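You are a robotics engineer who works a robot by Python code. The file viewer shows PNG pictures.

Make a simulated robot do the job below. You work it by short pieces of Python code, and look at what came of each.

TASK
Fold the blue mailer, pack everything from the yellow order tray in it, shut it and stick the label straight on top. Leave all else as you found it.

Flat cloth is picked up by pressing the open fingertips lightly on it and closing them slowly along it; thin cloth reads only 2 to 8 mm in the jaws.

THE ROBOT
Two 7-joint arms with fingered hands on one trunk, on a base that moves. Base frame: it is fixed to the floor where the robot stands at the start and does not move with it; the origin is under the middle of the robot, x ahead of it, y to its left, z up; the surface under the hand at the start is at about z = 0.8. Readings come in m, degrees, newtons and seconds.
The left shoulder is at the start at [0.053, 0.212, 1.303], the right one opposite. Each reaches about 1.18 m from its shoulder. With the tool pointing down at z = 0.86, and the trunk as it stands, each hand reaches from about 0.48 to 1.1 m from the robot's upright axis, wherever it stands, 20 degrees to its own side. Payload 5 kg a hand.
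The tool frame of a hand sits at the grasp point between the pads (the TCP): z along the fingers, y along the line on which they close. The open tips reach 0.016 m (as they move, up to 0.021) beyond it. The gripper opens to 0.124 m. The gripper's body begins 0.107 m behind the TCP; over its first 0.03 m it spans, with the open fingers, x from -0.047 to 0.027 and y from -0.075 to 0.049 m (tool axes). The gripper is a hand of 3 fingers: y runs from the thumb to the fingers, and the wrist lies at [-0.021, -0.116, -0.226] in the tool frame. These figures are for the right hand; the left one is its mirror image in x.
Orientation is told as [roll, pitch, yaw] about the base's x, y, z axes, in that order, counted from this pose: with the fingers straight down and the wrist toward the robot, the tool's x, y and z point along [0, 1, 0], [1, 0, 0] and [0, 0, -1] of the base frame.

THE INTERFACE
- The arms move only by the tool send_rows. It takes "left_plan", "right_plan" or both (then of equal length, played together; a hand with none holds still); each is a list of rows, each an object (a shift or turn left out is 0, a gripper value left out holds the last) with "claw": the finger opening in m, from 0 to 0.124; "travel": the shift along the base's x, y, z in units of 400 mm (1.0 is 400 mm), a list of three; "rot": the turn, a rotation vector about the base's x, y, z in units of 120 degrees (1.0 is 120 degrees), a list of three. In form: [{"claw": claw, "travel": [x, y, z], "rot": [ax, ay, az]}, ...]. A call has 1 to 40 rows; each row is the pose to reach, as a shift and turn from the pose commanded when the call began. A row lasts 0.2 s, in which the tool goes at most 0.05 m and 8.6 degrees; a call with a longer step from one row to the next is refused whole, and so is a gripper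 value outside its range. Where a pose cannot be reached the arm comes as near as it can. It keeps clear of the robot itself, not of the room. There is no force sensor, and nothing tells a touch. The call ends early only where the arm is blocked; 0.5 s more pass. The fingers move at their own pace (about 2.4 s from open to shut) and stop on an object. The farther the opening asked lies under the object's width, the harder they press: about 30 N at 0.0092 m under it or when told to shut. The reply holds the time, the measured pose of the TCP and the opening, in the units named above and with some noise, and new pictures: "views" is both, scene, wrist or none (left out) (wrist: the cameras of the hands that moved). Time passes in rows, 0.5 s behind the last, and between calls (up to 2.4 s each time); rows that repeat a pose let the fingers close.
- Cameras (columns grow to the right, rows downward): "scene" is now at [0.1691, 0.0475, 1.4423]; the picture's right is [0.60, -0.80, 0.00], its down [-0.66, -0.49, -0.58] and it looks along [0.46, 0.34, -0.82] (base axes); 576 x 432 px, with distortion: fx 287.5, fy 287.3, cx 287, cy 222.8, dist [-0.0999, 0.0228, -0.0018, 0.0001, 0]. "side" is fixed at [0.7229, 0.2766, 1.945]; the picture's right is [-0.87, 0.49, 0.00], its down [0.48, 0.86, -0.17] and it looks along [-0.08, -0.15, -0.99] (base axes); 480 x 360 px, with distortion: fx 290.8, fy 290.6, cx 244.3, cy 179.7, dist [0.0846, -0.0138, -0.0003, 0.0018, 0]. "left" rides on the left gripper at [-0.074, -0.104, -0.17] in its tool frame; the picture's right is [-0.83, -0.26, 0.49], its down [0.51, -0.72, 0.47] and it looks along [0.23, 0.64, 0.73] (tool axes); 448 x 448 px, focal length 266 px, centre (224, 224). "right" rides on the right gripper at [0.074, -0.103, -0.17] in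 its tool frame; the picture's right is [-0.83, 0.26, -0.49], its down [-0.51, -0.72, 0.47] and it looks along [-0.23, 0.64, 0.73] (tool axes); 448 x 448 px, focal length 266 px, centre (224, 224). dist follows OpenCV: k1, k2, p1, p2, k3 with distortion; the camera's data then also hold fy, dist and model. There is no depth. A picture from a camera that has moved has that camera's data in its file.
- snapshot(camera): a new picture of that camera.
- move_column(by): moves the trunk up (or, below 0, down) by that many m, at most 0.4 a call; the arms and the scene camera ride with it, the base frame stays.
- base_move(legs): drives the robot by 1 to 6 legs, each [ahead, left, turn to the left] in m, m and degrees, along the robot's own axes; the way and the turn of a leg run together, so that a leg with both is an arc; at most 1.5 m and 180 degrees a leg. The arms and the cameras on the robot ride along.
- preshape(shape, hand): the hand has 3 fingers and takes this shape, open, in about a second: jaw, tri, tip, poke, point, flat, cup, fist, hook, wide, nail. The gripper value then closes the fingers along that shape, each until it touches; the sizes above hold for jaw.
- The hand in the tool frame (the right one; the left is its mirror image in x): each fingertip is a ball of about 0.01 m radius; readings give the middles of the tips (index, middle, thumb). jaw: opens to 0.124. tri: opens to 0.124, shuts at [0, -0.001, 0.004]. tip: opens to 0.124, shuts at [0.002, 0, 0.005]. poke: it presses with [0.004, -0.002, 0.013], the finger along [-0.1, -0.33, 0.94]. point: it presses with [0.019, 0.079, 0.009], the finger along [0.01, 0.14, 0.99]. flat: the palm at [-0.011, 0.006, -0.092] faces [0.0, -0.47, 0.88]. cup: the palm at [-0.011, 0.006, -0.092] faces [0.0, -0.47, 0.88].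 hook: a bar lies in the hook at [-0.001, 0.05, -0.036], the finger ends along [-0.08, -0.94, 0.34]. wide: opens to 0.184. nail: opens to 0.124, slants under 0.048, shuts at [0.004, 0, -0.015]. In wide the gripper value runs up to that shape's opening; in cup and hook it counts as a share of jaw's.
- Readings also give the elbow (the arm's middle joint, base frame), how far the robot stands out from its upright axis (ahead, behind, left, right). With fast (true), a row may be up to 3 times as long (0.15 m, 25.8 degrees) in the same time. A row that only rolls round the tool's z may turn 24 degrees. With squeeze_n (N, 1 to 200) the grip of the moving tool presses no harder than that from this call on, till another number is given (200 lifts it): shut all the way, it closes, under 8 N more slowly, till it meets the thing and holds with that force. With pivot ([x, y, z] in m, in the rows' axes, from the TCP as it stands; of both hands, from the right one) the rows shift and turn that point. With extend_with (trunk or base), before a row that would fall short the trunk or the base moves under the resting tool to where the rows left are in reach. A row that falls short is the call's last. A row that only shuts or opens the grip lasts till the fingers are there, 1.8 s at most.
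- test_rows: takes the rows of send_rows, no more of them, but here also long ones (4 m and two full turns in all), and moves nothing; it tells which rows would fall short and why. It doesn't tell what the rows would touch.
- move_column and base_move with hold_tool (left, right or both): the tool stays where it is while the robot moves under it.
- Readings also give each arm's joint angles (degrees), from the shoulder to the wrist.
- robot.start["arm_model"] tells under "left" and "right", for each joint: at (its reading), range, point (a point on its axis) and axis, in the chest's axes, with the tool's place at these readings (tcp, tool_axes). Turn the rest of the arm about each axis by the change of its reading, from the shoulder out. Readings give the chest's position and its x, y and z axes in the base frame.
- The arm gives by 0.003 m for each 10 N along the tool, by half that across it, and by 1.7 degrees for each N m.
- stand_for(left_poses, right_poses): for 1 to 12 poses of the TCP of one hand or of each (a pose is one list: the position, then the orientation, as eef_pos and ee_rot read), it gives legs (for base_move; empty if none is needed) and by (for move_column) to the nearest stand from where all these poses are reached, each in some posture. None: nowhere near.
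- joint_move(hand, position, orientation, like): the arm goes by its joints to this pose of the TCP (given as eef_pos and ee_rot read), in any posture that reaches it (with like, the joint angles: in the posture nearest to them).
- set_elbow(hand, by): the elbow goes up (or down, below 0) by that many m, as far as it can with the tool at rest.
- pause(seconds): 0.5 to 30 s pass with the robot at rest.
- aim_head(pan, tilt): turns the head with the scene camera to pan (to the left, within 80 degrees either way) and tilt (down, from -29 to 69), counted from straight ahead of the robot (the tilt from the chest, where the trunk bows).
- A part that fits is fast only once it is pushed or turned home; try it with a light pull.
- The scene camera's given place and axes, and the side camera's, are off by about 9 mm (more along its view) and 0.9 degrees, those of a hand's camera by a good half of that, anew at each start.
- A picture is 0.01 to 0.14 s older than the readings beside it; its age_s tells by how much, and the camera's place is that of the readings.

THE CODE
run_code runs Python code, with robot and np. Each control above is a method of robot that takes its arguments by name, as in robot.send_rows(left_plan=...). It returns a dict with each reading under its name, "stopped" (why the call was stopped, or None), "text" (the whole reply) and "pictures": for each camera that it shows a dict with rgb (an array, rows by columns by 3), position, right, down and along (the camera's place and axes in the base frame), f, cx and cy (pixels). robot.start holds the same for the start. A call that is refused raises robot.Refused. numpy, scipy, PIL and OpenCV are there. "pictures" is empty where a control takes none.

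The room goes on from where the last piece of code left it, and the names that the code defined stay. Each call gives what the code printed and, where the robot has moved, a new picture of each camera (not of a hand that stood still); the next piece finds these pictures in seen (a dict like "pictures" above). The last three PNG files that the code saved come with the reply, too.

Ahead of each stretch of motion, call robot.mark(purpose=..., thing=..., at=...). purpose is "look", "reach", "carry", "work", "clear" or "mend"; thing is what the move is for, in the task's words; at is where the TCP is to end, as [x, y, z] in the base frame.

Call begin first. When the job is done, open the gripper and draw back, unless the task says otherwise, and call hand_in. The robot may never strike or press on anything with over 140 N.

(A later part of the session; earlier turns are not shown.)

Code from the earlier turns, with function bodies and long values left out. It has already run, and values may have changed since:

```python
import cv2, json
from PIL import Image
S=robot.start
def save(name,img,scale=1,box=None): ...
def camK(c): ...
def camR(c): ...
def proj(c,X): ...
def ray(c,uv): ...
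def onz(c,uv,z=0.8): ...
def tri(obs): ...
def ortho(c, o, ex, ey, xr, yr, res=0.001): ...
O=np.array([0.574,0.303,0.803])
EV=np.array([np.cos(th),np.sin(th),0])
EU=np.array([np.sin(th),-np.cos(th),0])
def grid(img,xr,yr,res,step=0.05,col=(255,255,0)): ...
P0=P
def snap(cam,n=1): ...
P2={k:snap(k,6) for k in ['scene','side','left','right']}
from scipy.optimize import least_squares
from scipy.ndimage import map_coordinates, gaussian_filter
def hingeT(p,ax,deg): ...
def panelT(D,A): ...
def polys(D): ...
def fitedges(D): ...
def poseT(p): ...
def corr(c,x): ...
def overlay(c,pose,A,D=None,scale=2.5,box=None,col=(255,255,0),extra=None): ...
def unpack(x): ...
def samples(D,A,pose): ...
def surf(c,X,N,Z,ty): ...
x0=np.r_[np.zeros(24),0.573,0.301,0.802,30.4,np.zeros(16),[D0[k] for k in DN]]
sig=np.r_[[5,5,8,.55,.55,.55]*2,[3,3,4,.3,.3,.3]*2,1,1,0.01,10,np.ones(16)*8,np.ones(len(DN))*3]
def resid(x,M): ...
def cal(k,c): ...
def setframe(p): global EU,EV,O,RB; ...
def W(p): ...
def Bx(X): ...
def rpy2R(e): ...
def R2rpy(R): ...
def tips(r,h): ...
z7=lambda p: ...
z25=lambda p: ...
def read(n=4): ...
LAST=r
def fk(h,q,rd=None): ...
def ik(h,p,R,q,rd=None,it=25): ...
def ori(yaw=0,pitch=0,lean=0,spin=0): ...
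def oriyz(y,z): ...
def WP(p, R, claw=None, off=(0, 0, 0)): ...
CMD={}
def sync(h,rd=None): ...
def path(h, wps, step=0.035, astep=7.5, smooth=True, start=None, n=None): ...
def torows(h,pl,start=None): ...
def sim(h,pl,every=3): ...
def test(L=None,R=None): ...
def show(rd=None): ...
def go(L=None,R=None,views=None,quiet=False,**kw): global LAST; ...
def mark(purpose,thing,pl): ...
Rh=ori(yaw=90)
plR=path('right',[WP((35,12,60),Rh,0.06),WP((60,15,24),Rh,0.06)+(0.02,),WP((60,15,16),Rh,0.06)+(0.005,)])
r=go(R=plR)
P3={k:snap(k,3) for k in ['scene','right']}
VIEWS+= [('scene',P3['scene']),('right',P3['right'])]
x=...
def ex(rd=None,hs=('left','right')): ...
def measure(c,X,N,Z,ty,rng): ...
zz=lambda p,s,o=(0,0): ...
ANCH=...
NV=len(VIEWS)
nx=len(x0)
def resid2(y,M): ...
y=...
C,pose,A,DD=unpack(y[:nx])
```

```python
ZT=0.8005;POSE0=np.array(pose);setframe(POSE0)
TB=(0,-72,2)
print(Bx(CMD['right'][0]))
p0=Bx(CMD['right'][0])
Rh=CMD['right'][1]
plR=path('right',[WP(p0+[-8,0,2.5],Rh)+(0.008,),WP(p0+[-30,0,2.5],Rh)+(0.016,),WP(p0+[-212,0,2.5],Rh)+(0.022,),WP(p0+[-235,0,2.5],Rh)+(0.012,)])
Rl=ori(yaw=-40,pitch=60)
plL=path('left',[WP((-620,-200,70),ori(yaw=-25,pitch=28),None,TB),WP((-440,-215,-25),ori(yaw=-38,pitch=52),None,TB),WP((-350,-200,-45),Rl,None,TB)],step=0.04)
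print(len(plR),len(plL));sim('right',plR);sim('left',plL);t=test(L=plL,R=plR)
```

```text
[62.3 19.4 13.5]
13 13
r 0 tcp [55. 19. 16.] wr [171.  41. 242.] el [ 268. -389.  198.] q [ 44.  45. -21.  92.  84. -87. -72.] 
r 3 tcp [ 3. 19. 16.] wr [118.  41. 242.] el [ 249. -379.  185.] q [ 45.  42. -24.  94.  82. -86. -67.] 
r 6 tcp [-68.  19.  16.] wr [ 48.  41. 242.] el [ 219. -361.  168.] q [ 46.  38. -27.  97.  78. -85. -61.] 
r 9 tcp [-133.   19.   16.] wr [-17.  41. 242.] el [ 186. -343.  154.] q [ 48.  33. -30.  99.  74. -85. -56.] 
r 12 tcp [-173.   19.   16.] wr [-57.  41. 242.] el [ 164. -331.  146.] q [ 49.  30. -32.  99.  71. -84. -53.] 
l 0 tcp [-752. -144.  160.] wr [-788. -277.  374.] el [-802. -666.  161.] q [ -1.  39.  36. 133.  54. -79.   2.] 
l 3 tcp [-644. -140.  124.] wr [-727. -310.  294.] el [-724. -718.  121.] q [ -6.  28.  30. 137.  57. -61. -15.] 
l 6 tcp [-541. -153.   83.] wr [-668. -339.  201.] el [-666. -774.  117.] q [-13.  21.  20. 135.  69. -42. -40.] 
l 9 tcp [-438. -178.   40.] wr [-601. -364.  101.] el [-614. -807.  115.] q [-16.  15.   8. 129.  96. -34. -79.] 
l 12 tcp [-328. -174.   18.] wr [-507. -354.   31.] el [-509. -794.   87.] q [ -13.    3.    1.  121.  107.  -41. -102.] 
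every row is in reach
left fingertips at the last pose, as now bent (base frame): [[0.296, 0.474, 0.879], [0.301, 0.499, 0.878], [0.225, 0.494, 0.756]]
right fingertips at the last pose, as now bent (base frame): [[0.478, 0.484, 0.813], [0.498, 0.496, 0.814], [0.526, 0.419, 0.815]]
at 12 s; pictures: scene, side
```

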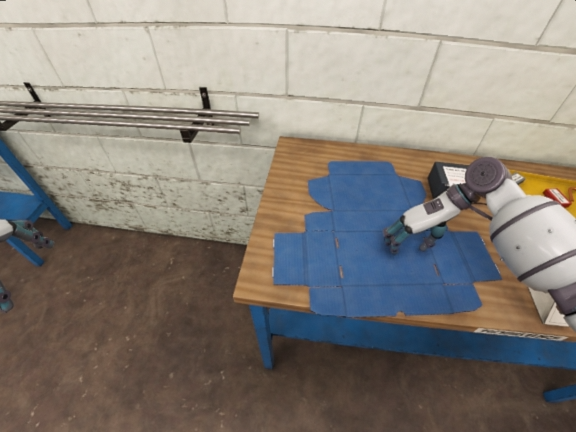

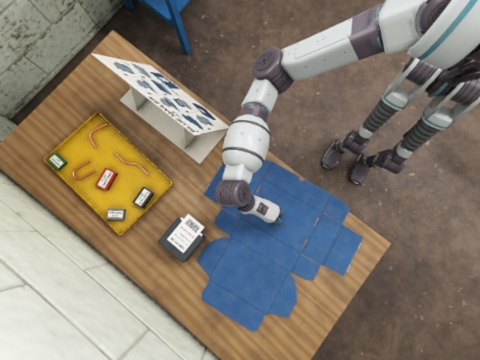

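```python
mark('carry','blue mailer',plR)
r=go(L=plL,R=plR)
```

```text
t 15.2 stopped None chest [-270. -577.  510.]
l tcp [-329.7 -172.    17.1] err [-1.7  1.8 -1.3] 0.3deg grip 0.1238 tips [[-297.7, -148.7, 76.2], [-316.0, -131.0, 77.3], [-351.9, -198.4, -46.5]] el [-585. -782.   93.] q [ -13.   13.   -5.  121.  117.  -31. -108.]
r tcp [-172.2   18.2   18.3] err [ 0.5 -1.2  2.3] 0.2deg grip 0.0603 tips [[-211.7, 9.6, 13.4], [-212.1, 33.3, 14.1], [-131.3, 18.8, 15.6]] el [ 164. -329.  147.] q [ 49.  30. -32.  99.  71. -84. -53.]
at 15 s; pictures: scene, right, left, side
```

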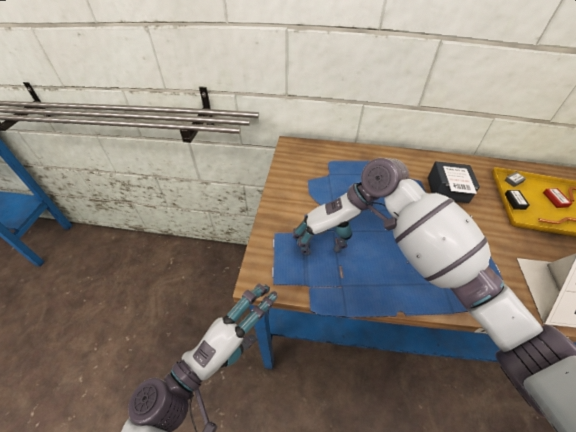

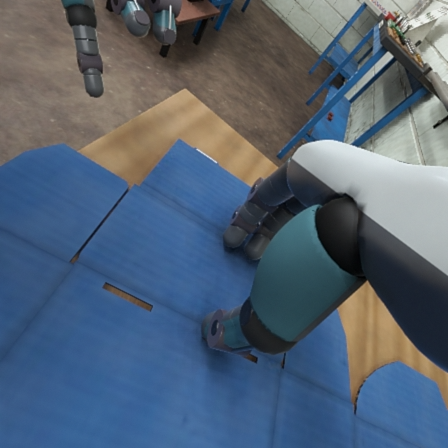

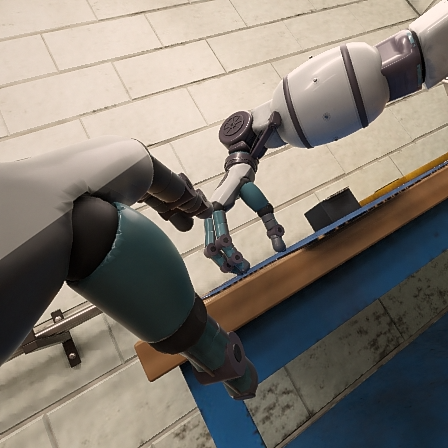

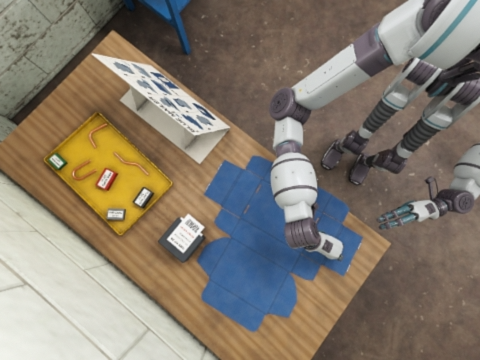

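```python
P4={k:snap(k,4) for k in ['left','right','scene']}
Image.fromarray(overlay(cal('left',P4['left']),None,{},scale=9,box=(185,160,315,300),extra=ex(hs=['right']))).save('a.png')
Image.fromarray(overlay(cal('right',P4['right']),None,{},scale=8,box=(50,0,200,110),extra=ex(hs=['left']))).save('b.png')
Image.fromarray(overlay(cal('scene',P4['scene']),POSE0,{},scale=4,box=(200,130,540,380),extra=ex())).save('c.png')
```

```text
at 15 s; pictures: a.png, b.png, c.png
```

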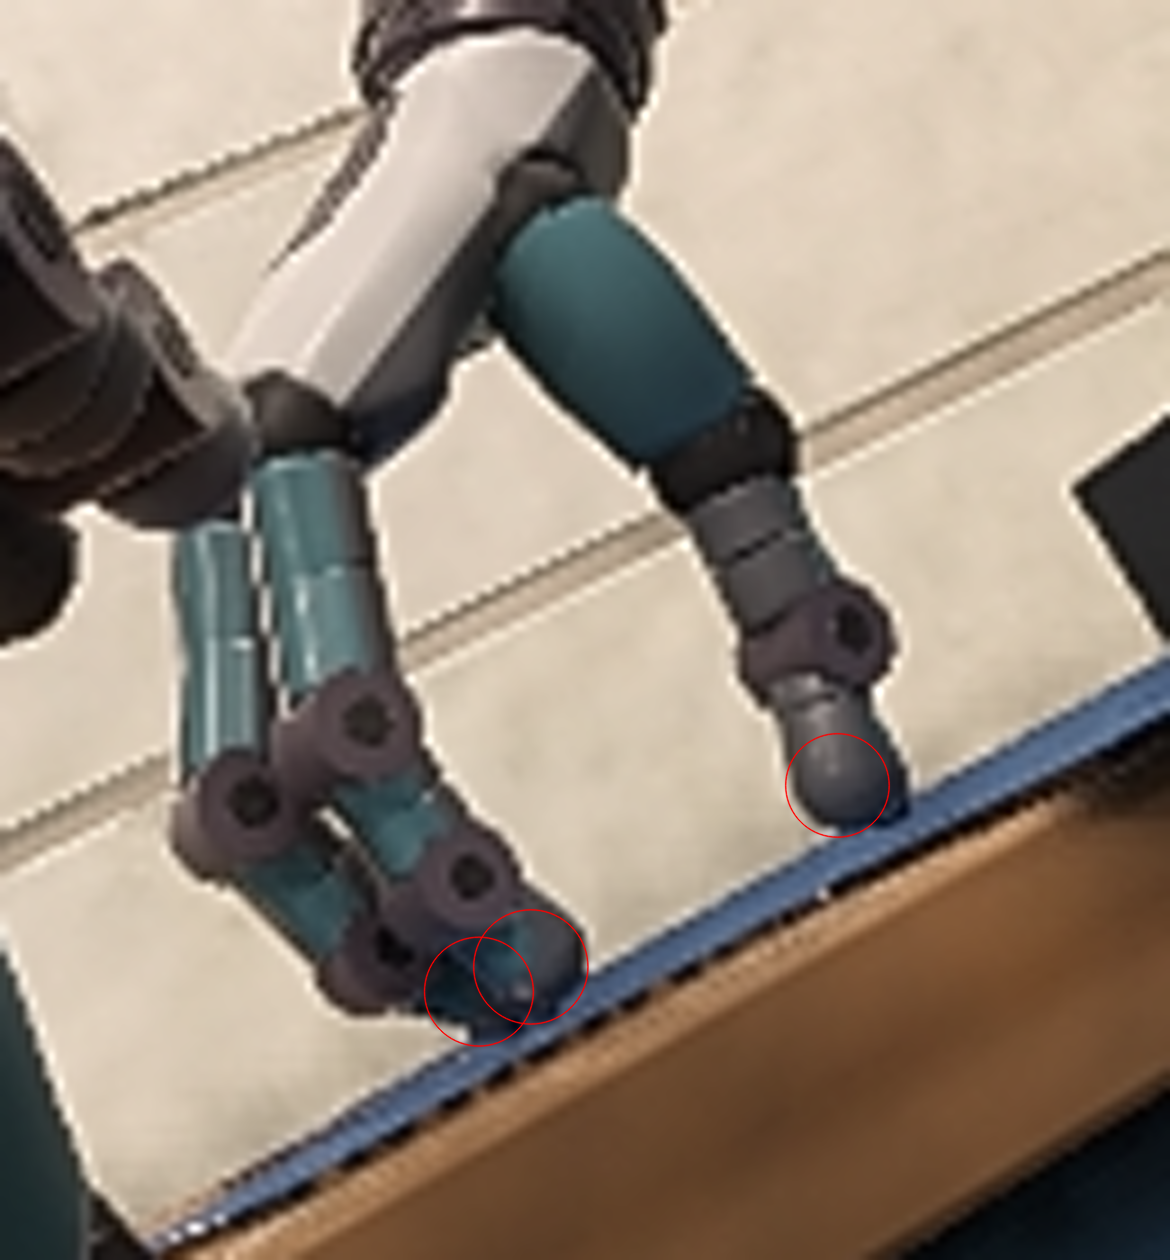

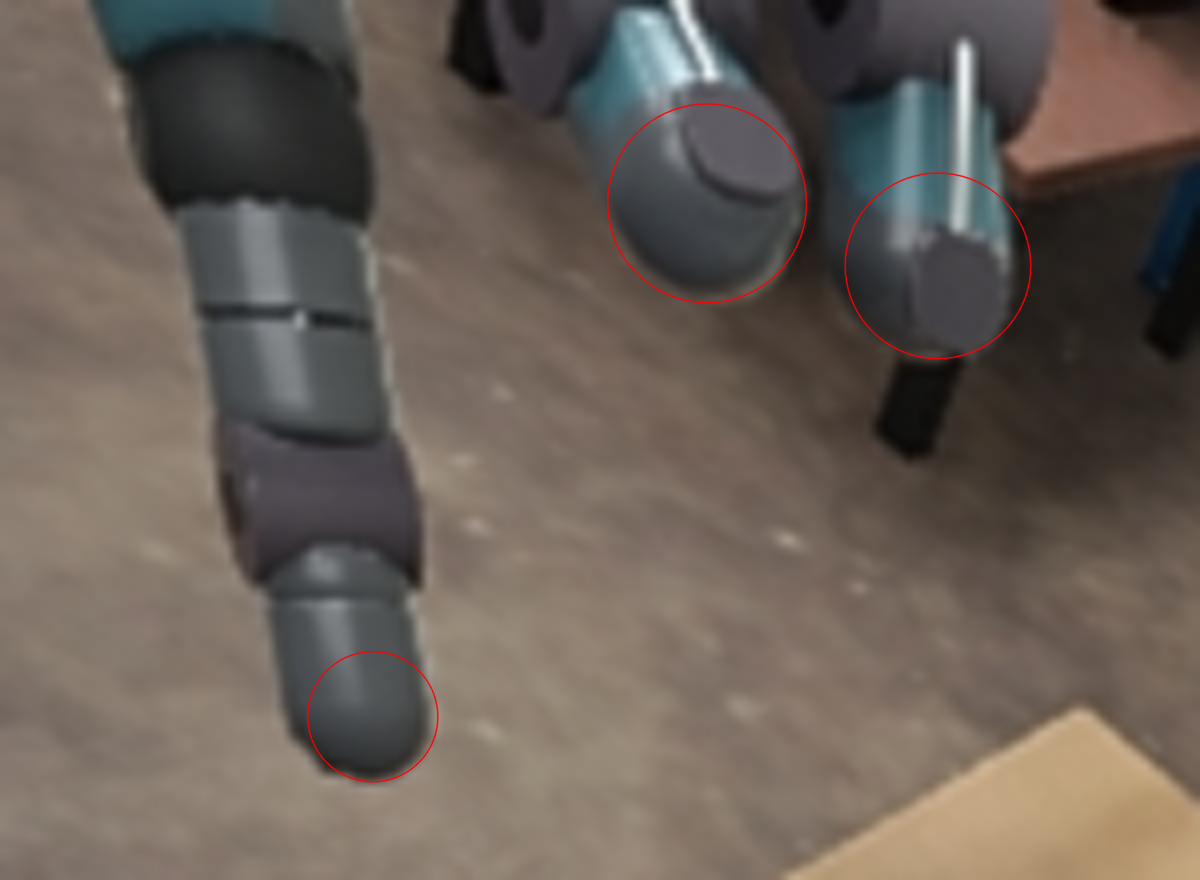

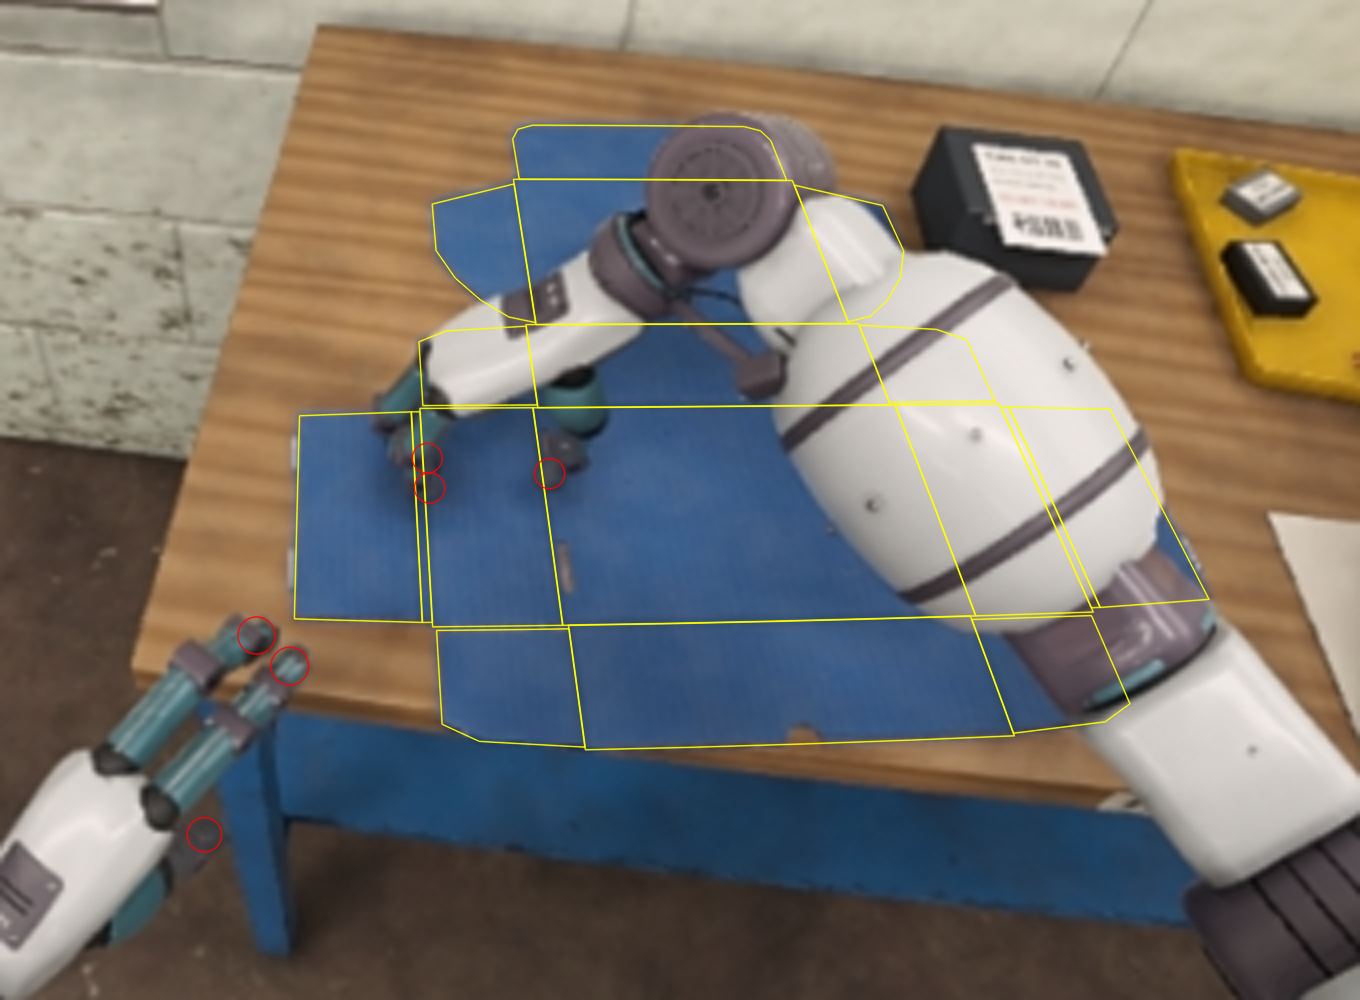

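```python
xr=(-0.42,0.05);yr=(-0.21,-0.06)
ims=[grid(ortho(cal(k,c),O,EU,EV,xr,yr,0.00035),xr,yr,0.00035,0.02) for k,c in [('right',P4['right']),('right',P2['right']),('scene',P4['scene'])]]
Image.fromarray(np.vstack(ims)).save('a.png')
```

```text
at 15 s; pictures: a.png
```

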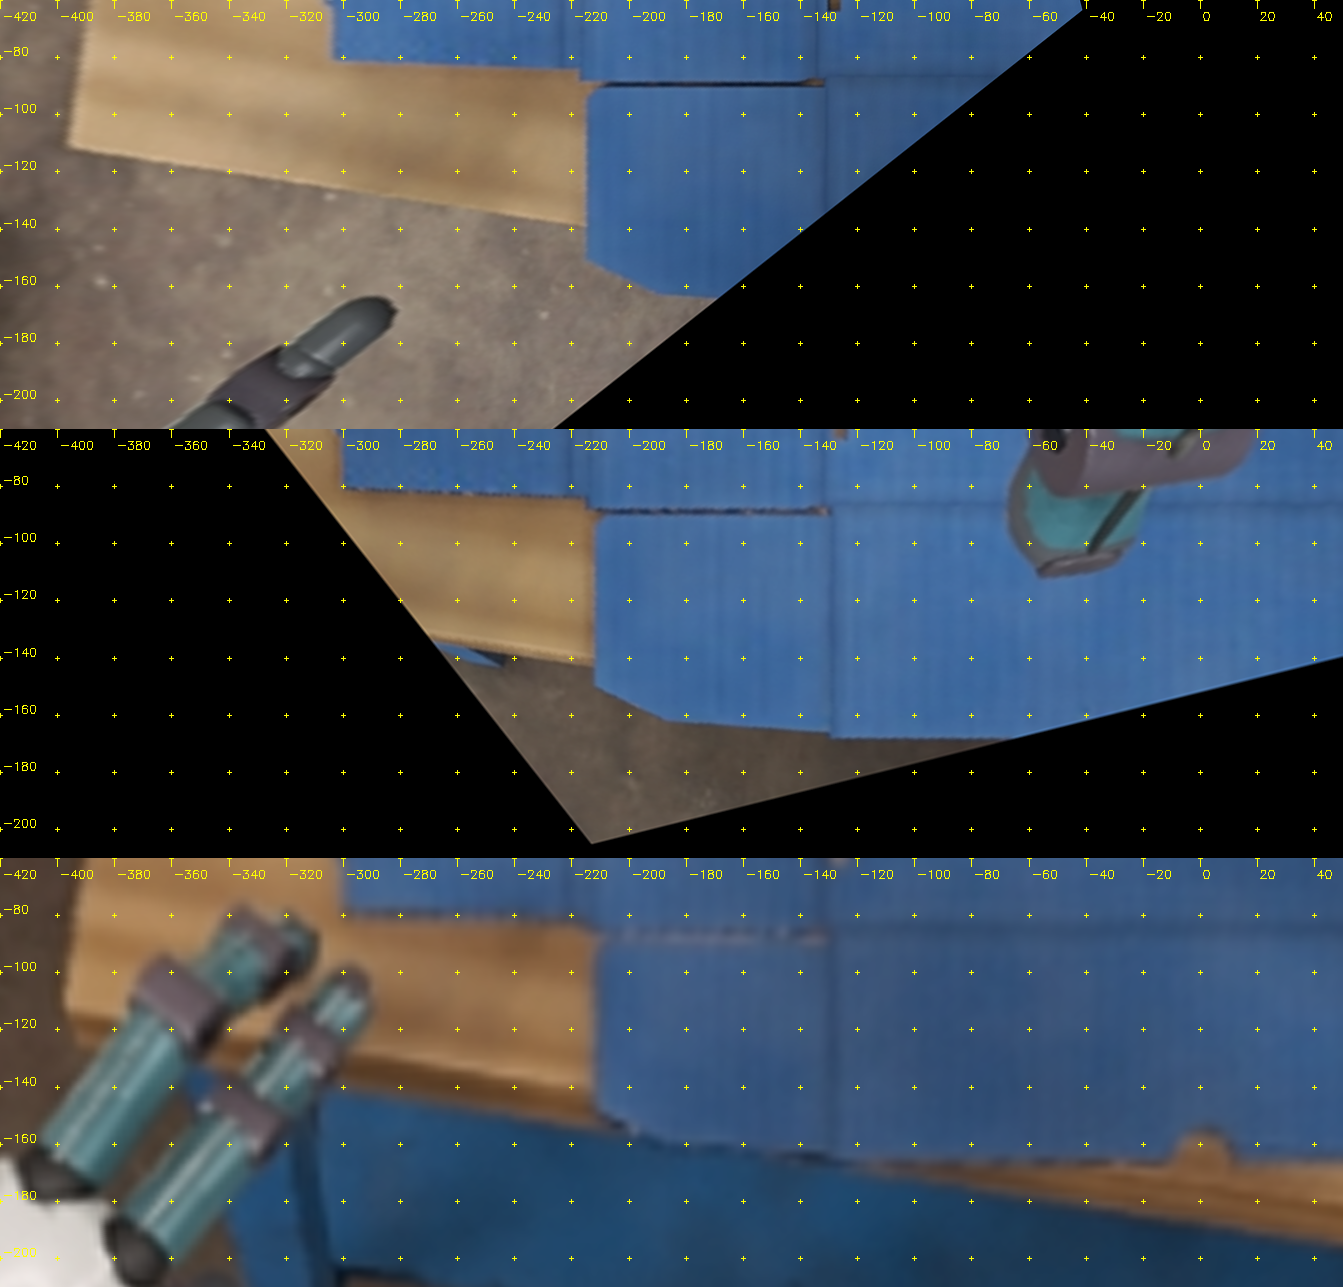

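```python
def TH_(c): return (0,-(c*500+10.5),2.5)
def FI_(c,h='left'): return (3.5 if h=='left' else -3.5,c*500+10,4.8)
ph=np.radians(22);Re=oriyz((np.sin(ph),0,np.cos(ph)),(0.5*np.cos(ph),0.87,-0.5*np.sin(ph)))
plL=path('left',[WP((-215,-190,-38),Re,0.05,TH_(0.05)),WP((-186,-160,-22),Re,0.05,TH_(0.05))+(0.018,),WP((-183,-158,-10),Re,0.05,TH_(0.05))+(0.008,),
   WP((-183,-157.5,12),Re,0.05,TH_(0.05))+(0.008,),WP((-181,-140,14),Re,0.05,TH_(0.05))+(0.008,)])
sim('left',plL);t=test(L=plL)
if 'every row' in t['text']:
    mark('mend','blue mailer',plL)
    r=go(L=plL)
```

```text
l 0 tcp [-307. -185.   10.] wr [-484. -368.   13.] el [-540. -800.   92.] q [ -14.    7.   -5.  120.  118.  -35. -116.] 
l 3 tcp [-250. -200.   -2.] wr [-421. -387.  -28.] el [-448. -812.   97.] q [ -15.   -4.   -5.  114.  121.  -45. -136.] 
l 6 tcp [-208. -195.   -5.] wr [-373. -380.  -59.] el [-394. -795.   95.] q [ -14.  -10.   -5.  108.  123.  -54. -152.] 
l 9 tcp [-174. -162.   11.] wr [-339. -347.  -48.] el [-375. -769.   85.] q [ -10.  -12.   -8.  107.  121.  -52. -153.] 
l 12 tcp [-171. -160.   35.] wr [-335. -345.  -24.] el [-376. -772.   87.] q [ -11.  -12.   -9.  110.  119.  -49. -150.] 
l 15 tcp [-170. -152.   47.] wr [-335. -337.  -11.] el [-378. -768.   84.] q [ -10.  -12.  -10.  111.  118.  -48. -149.] 
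l 16 tcp [-169. -142.   47.] wr [-333. -327.  -11.] el [-377. -759.   79.] q [  -9.  -12.  -10.  111.  118.  -47. -148.] 
every row is in reach
left fingertips at the last pose, as now bent (base frame): [[0.385, 0.338, 0.91], [0.387, 0.361, 0.919], [0.356, 0.392, 0.781]]
t 20.0 stopped None chest [-270. -577.  510.]
l tcp [-169.5 -142.7   49. ] err [-0.6 -0.5  1.6] 0.2deg grip 0.0507 tips [[-148.2, -142.4, 77.8], [-166.6, -130.6, 85.0], [-180.7, -139.2, 14.9]] el [-490. -737.   58.] q [  -5.    3.  -21.  111.  139.  -34. -163.]
r tcp [-172.1   18.1   18.6] err [ 0.6 -1.3  2.6] 0.4deg grip 0.0604 tips [[-211.6, 9.9, 13.0], [-212.1, 33.2, 14.2], [-130.7, 18.6, 13.6]] el [ 164. -329.  147.] q [ 49.  30. -33. 100.  71. -84. -53.]
at 20 s; pictures: scene, left, side
```

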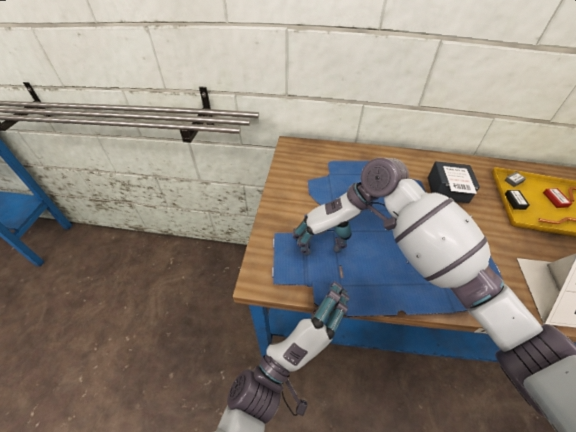

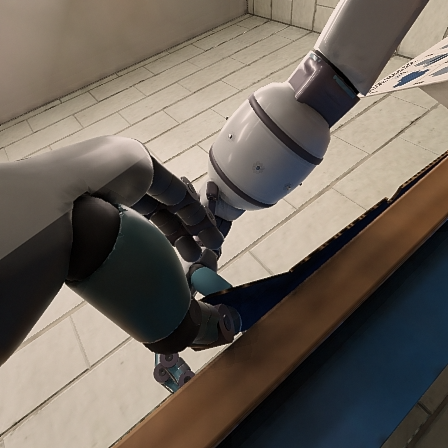

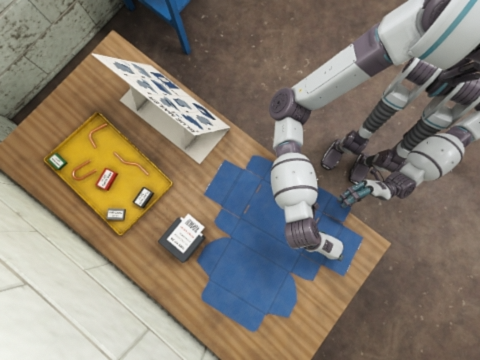

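```python
def shots(n=3,cams=('scene','side','left','right')):
    global PV
    PV={k:cal(k,snap(k,n)) for k in cams};return PV
def view(pose,A,spec,name='a.png',exx=True):
    ims=[overlay(PV[k],pose,A,scale=s,box=b,extra=ex() if exx else None) for k,s,b in spec]
    Hh=max(i.shape[0] for i in ims)
    Image.fromarray(np.hstack([np.pad(i,((0,Hh-i.shape[0]),(0,4),(0,0))) for i in ims])).save(name)
shots()
view(POSE0,{'F':11,'eFL':14},[('left',2,(100,100,448,448)),('right',2,(0,0,300,348))])
```

```text
at 20 s; pictures: a.png
```

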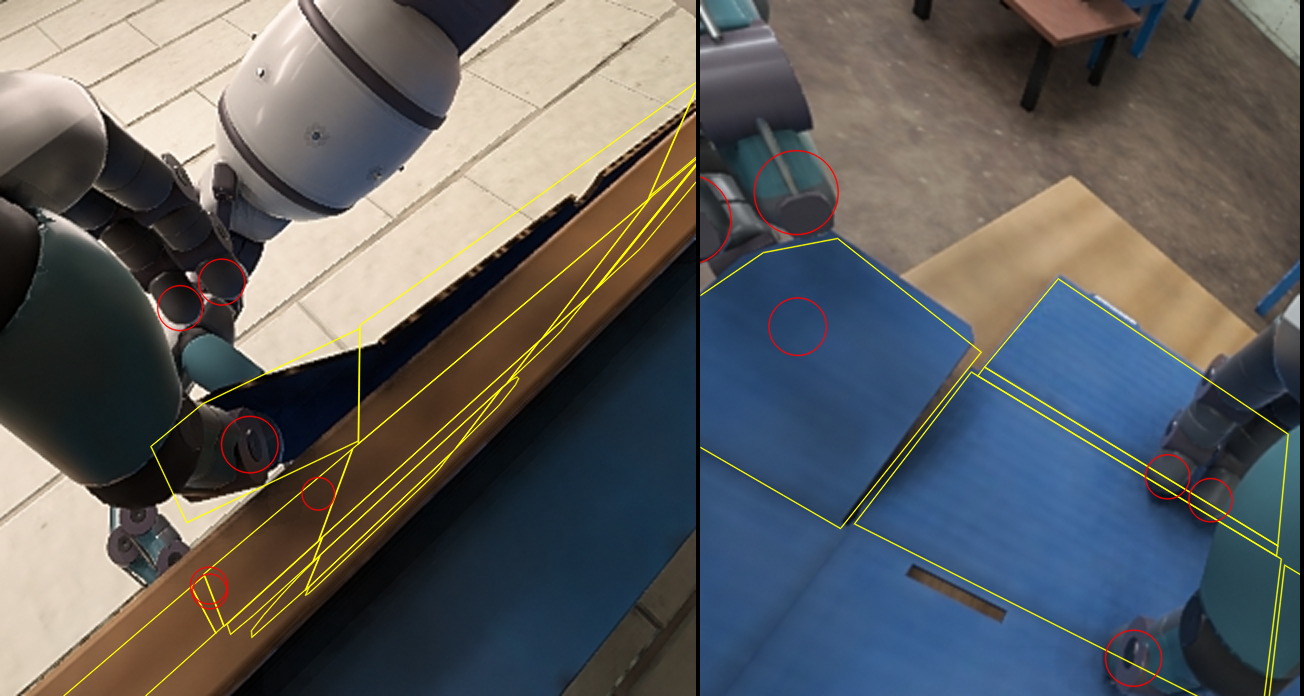

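```python
pl1=path('left',[WP((-181,-140,14),Re,0.0,TH_(0.003))],step=0.005)
pl1+=[pl1[-1]]
pR=Bx(CMD['right'][0])
plR=path('right',[WP(pR+[0,0,18],Rh)],n=len(pl1))
mark('mend','blue mailer',pl1)
r=go(L=pl1,R=plR,squeeze_n=20)
if r['left_gripper_width']<0.008:
    pL=Bx(CMD['left'][0])
    plL=path('left',[WP(pL+[-10,0,0],Re)+(0.008,),WP(pL+[-215,0,0],Re)+(0.02,),WP(pL+[-235,0,0],Re)+(0.01,)])
    t=test(L=plL)
    mark('carry','blue mailer',plL)
    r=go(L=plL)
```

```text
t 21.7 stopped None chest [-270. -577.  509.]
l tcp [-177.3 -144.2   29.7] err [ 0.3 -2.   4.1] 0.2deg grip 0.0159 tips [[-165.7, -143.8, 35.3], [-183.5, -132.5, 43.1], [-185.1, -143.2, 10.0]] el [-493. -736.   56.] q [  -5.    3.  -20.  109.  141.  -37. -164.]
r tcp [-170.8   18.2   35.6] err [ 2.  -1.2  1.6] 0.2deg grip 0.0604 tips [[-210.2, 10.0, 30.3], [-210.7, 33.3, 31.4], [-130.3, 18.2, 32.4]] el [ 165. -324.  149.] q [ 50.  31. -32. 100.  72. -85. -52.]
at 22 s; pictures: scene, right, left, side
```

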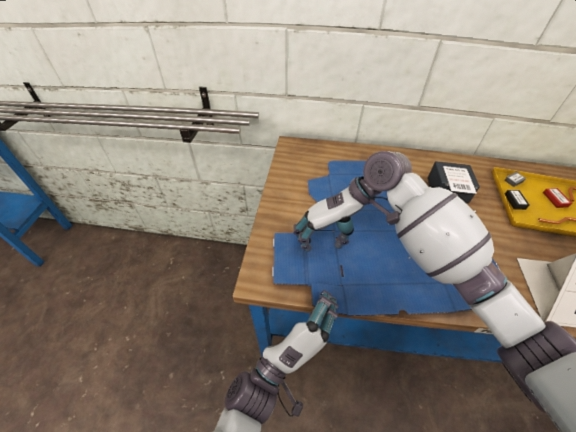

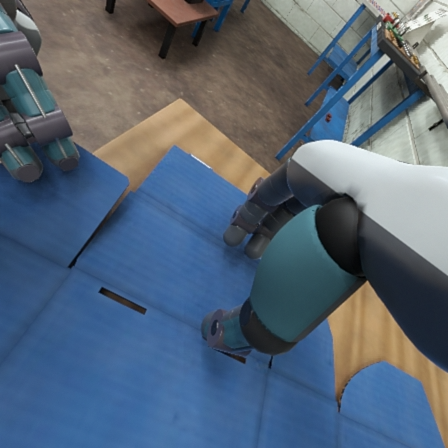

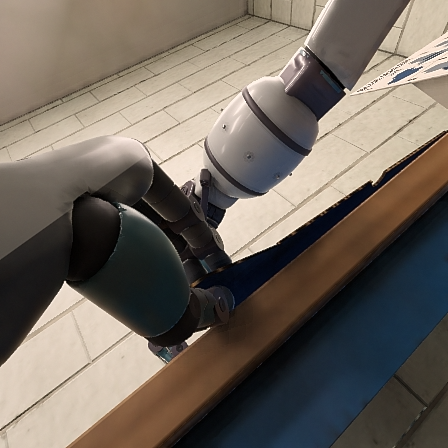

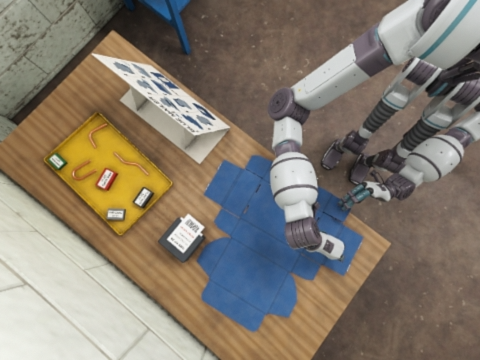

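```python
q=robot.snapshot(camera='left');print(q['text'],q['taken'])
shots()
view(None,{},[('left',4,(130,190,300,370)),('right',4,(0,80,170,260))])
```

```text
taken
at 22 s; pictures: a.png
```

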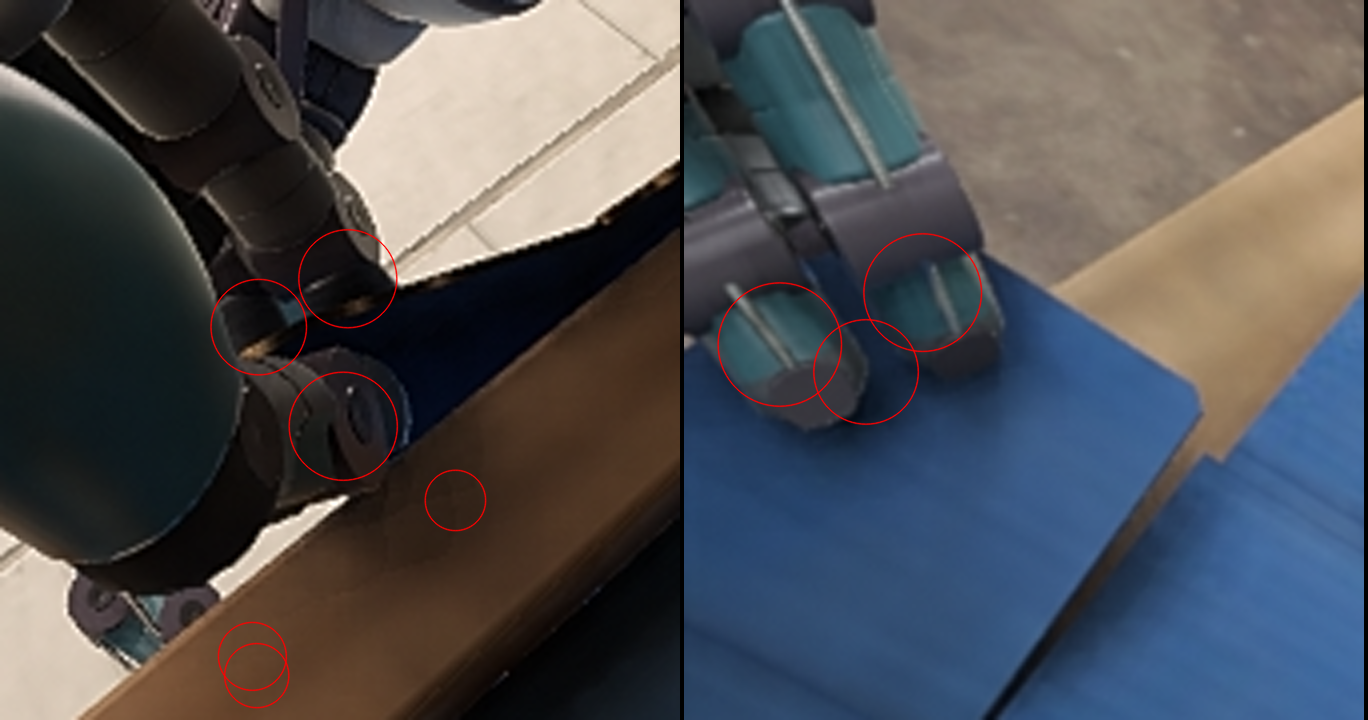

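```python
pL=Bx(CMD['left'][0])
plL=path('left',[WP(pL+[-10,0,1],Re)+(0.008,),WP(pL+[-215,0,1],Re)+(0.02,),WP(pL+[-235,0,1],Re)+(0.01,)])
t=test(L=plL)
if 'every row' in t['text']:
    mark('carry','blue mailer',plL)
    r=go(L=plL)
```

```text
every row is in reach
left fingertips at the last pose, as now bent (base frame): [[0.247, 0.57, 0.827], [0.247, 0.591, 0.834], [0.241, 0.583, 0.813]]
t 25.7 stopped None chest [-271. -576.  510.]
l tcp [-413.1 -144.    27.6] err [-0.5 -1.8  1. ] 0.5deg grip 0.0001 tips [[-402.8, -144.3, 25.2], [-423.7, -132.7, 33.7], [-418.6, -141.6, 10.7]] el [-593. -756.   77.] q [  -9.   13.    2.  110.  145.  -50. -148.]
r tcp [-171.5   19.6   35.3] err [1.3 0.2 1.3] 0.2deg grip 0.0604 tips [[-211.0, 11.4, 30.0], [-211.4, 34.7, 31.1], [-131.0, 19.5, 32.1]] el [ 168. -326.  149.] q [ 50.  31. -32. 100.  72. -86. -52.]
at 26 s; pictures: scene, left, side
```

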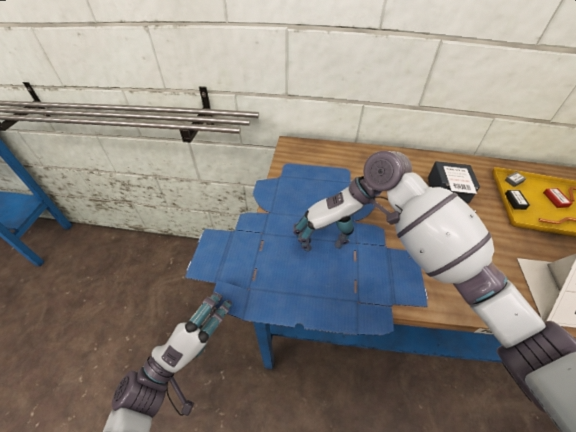

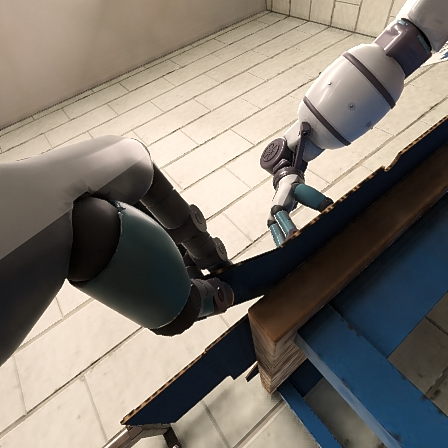

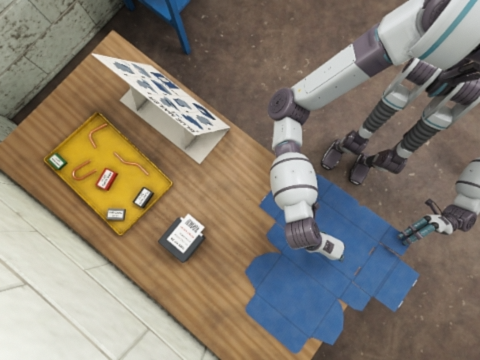

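```python
from matplotlib.path import Path as MPath
```

```text
Traceback (most recent call last):
  File "code23", line 2, in <module>
    from matplotlib.path import Path as MPath
ModuleNotFoundError: No module named 'matplotlib'
at 26 s; pictures: none, as the robot has not moved
```

```python
def inpoly(q,pts):
    cnt=np.array(q,np.float32)
    return np.array([cv2.pointPolygonTest(cnt,(float(a),float(b)),False)>0 for a,b in pts])
def visible(c,X,pose,A):
    T=panelT(DD,A);Wm=poseT(pose);ok=np.ones(len(X),bool)
    for k,q in polys(DD).items():
        Mi=np.linalg.inv(Wm@T[k]);a=Mi[:3,:3]@c['position']+Mi[:3,3];b=X@Mi[:3,:3].T+Mi[:3,3]
        cr=(a[2]*b[:,2]<0)&(np.abs(b[:,2])>2.5)
        if cr.any():
            t=a[2]/(a[2]-b[cr,2]);p=a+(b[cr]-a)*t[:,None];ii=np.where(cr)[0];ok[ii[inpoly(q,p[:,:2])]]=False
    return ok
def fit(pose,A,free,cams=None,rngs=(12,7,4,3),posefree=True):
    cams=cams or list(PV);pose=np.array(pose,float);A=dict(A)
    z0=np.r_[pose[0],pose[1],pose[3],[A.get(k,0) for k in free]];sg=np.r_[np.array([.02,.02,5])*(1 if posefree else 1e-3),np.ones(len(free))*10];z=z0.copy()
    def un(z):
        p=pose.copy();p[[0,1,3]]=z[:3];a=dict(A);a.update(zip(free,z[3:]));return p,a
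    def res(z,M):
        p,a=un(z);X,N,Z,ty=samples(DD,a,p);r_=[]
        for k,m in zip(cams,M):
            if len(m)==0:continue
            i=m[:,0].astype(int);uv=proj(PV[k],surf(PV[k],X[i],N[i],Z[i],ty[i]))
            e=np.einsum('ij,ij->i',uv-m[:,1:3],m[:,3:5])/0.8;r_.append(np.sign(e)*np.sqrt(np.log1p(e*e)))
        return np.r_[np.concatenate(r_),(z-z0)/sg]
    for rng in rngs:
        p,a=un(z);sm=samples(DD,a,p);M=[]
        for k in cams:
            m=measure(PV[k],*sm,rng)
            if len(m): m=m[visible(PV[k],sm[0][m[:,0].astype(int)],p,a)]
            M.append(m)
        o=least_squares(res,z,args=(M,),x_scale=sg,max_nfev=20);z=o.x
    p,a=un(z);print([len(m) for m in M],'rms %.2f'%np.sqrt(np.mean(o.fun**2)),'centre',Bx(p[:3]),'heading %.1f'%p[3],{k:round(float(v),1) for k,v in a.items()})
    return p,a
shots()
cf=onz(PV['scene'],[[245,313],[356,322],[357,243],[263,233]],0.803);print(Bx(cf))
ps=np.r_[W((-222,-12,0))[:2],0.802,25.5]
ps,AN=fit(ps,{'F':3,'eFL':15},['F','eFL','SL','iL','eBL','dL'],cams=['scene','side','right'],rngs=(20,14,8,5,3))
view(ps,AN,[('scene',2.5,(170,140,450,350)),('right',1.5,None)])
```

```text
[[-362.9 -155.6    2.5]
 [-108.3 -179.8    2.5]
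 [ -70.7   44.     2.5]
 [-331.5   81.1    2.5]]
[226, 293, 108] rms 0.35 centre [-216.2  -24.9    1.5] heading 22.7 {'F': 0.7, 'eFL': 20.6, 'SL': 0.8, 'iL': 0.0, 'eBL': 3.7, 'dL': 4.6}
at 26 s; pictures: a.png
```

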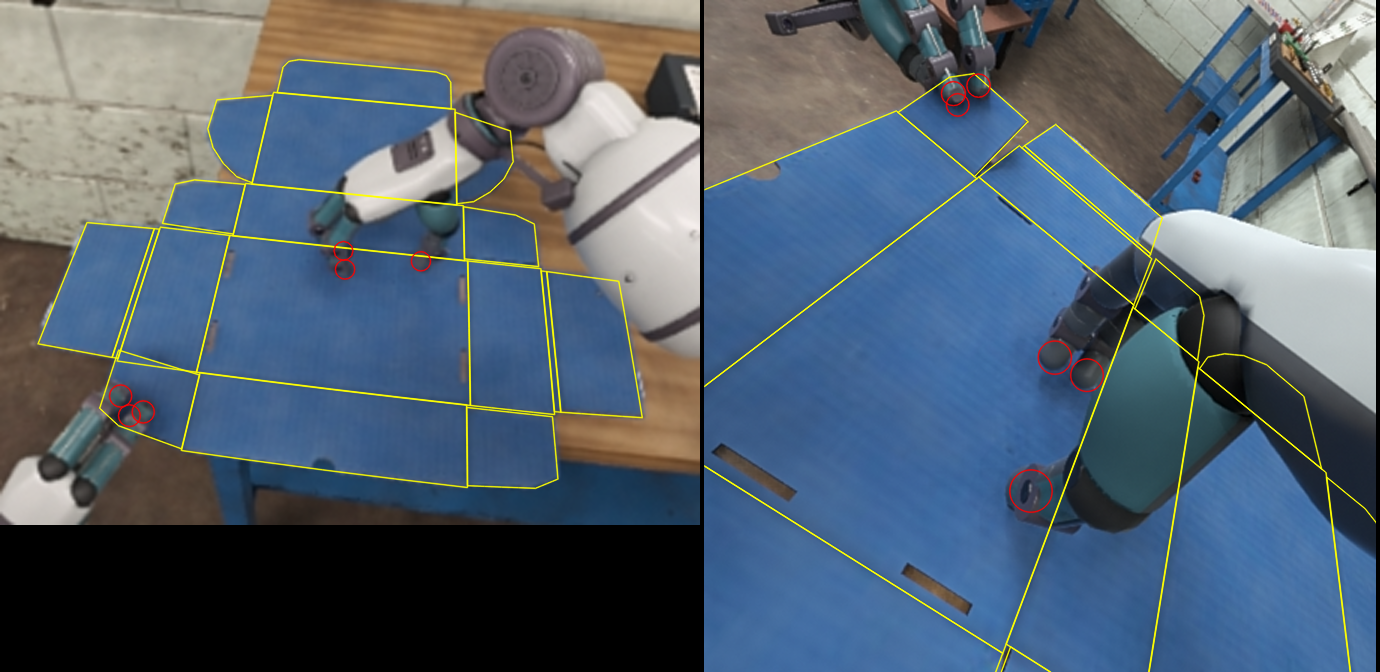

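```python
TABLE=W([[-396,-113,0],[-214,-141.5,0],[-290,568,0]])
POSE=ps.copy();setframe(POSE);print(Bx(TABLE),Bx(CMD['left'][0]),Bx(tips(LAST,'left')))
def arcF(th,u,rho=60,off=11.5):
    t=np.radians(th);return (u,-DD['b']-rho*np.cos(t)-off*np.sin(t),1.3+rho*np.sin(t)-off*np.cos(t))
Rh=ori(yaw=90)
plR=path('right',[WP((68,18,27),Rh)+(0.02,),WP((70,15,15),Rh)+(0.006,)])
pl1=[(CMD['left'][0],CMD['left'][1],0.06)]*len(plR)
Rl=ori(yaw=-35,pitch=60)
tb=TH_(0.06)
pl2=path('left',[WP((-165,-160,-18),Re,0.06,tb)+(0.015,),WP((-95,-155,-28),Rl,0.06,tb)+(0.025,)]+[WP(arcF(a,-85),Rl,0.06,tb)+(0.012,) for a in(0,15,30,45,60,75,90)],start=pl1[-1])
sim('left',pl2);t=test(L=pl1+pl2,R=plR)
```

```text
[[-165.5 -112.7    0. ]
 [  18.7 -115.1    0. ]
 [-157.3  576.4    0. ]] [-177.8 -143.9   26.6] [[-167.8 -144.7   25.2]
 [-190.1 -136.1   33.7]
 [-183.7 -144.2   10.7]]
l 0 tcp [-166. -153.   24.] wr [-303. -359.  -35.] el [-257. -784.   81.] q [ -10.   12.    1.  110.  145.  -51. -150.] 
l 3 tcp [-117. -156.   13.] wr [-265. -361.  -10.] el [-288. -792.   92.] q [ -11.   16.   -6.  115.  141.  -38. -139.] 
l 6 tcp [ -77. -134.   16.] wr [-240. -329.   28.] el [-365. -749.   96.] q [  -5.   26.  -17.  119.  138.  -21. -123.] 
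l 9 tcp [ -75. -131.   51.] wr [-237. -326.   64.] el [-390. -740.  104.] q [  -4.   29.  -18.  123.  138.  -15. -120.] 
l 12 tcp [ -75. -114.   82.] wr [-237. -309.   94.] el [-420. -713.  109.] q [   0.   33.  -21.  126.  138.  -10. -117.] 
l 15 tcp [-75. -83.  98.] wr [-237. -278.  110.] el [-441. -672.  109.] q [   6.   35.  -24.  125.  139.   -6. -114.] 
every row is in reach
left fingertips at the last pose, as now bent (base frame): [[0.342, 0.496, 0.898], [0.347, 0.521, 0.898], [0.333, 0.507, 0.882]]
right fingertips at the last pose, as now bent (base frame): [[0.463, 0.444, 0.812], [0.484, 0.452, 0.813], [0.502, 0.372, 0.814]]
at 26 s; pictures: scene, side
```

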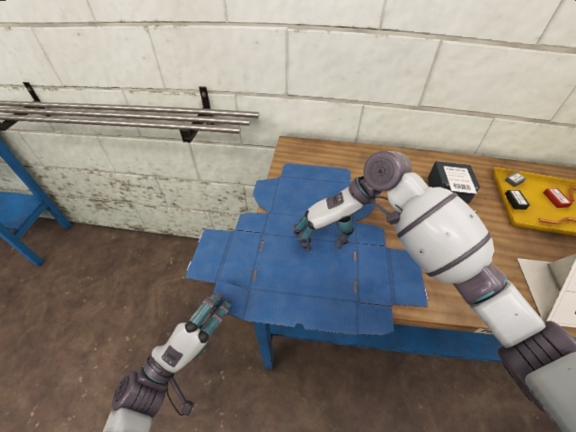

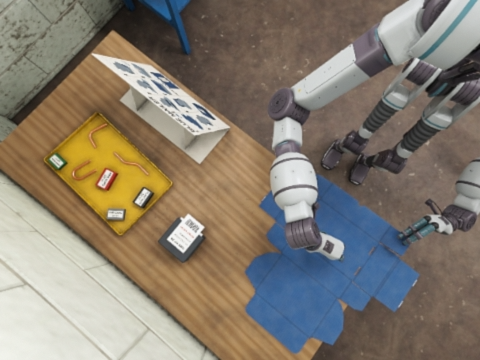

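```python
mark('work','front wall of the blue mailer',pl2)
r=go(L=pl1+pl2,R=plR)
shots()
AN={'F':90,'eFL':8}
view(POSE,AN,[('scene',2.5,(170,140,450,350)),('right',1.5,None)])
```

```text
t 30.4 stopped None chest [  24. -554.  509.]
l tcp [-77.1 -84.   96. ] err [-2.5 -1.  -1.6] 0.3deg grip 0.0562 tips [[-57.0, -68.7, 127.4], [-76.8, -56.0, 127.0], [-86.5, -96.2, 64.7]] el [-433. -678.  107.] q [   5.   34.  -23.  125.  132.   -7. -108.]
r tcp [70.7 16.4 18.7] err [0.7 1.4 3.7] 0.4deg grip 0.0612 tips [[29.6, 8.2, 14.0], [30.7, 31.6, 14.7], [112.0, 15.9, 14.6]] el [ 463. -294.  140.] q [ 42.  35. -29. 108.  69. -80. -45.]
at 30 s; pictures: scene, right, left, side, a.png
```

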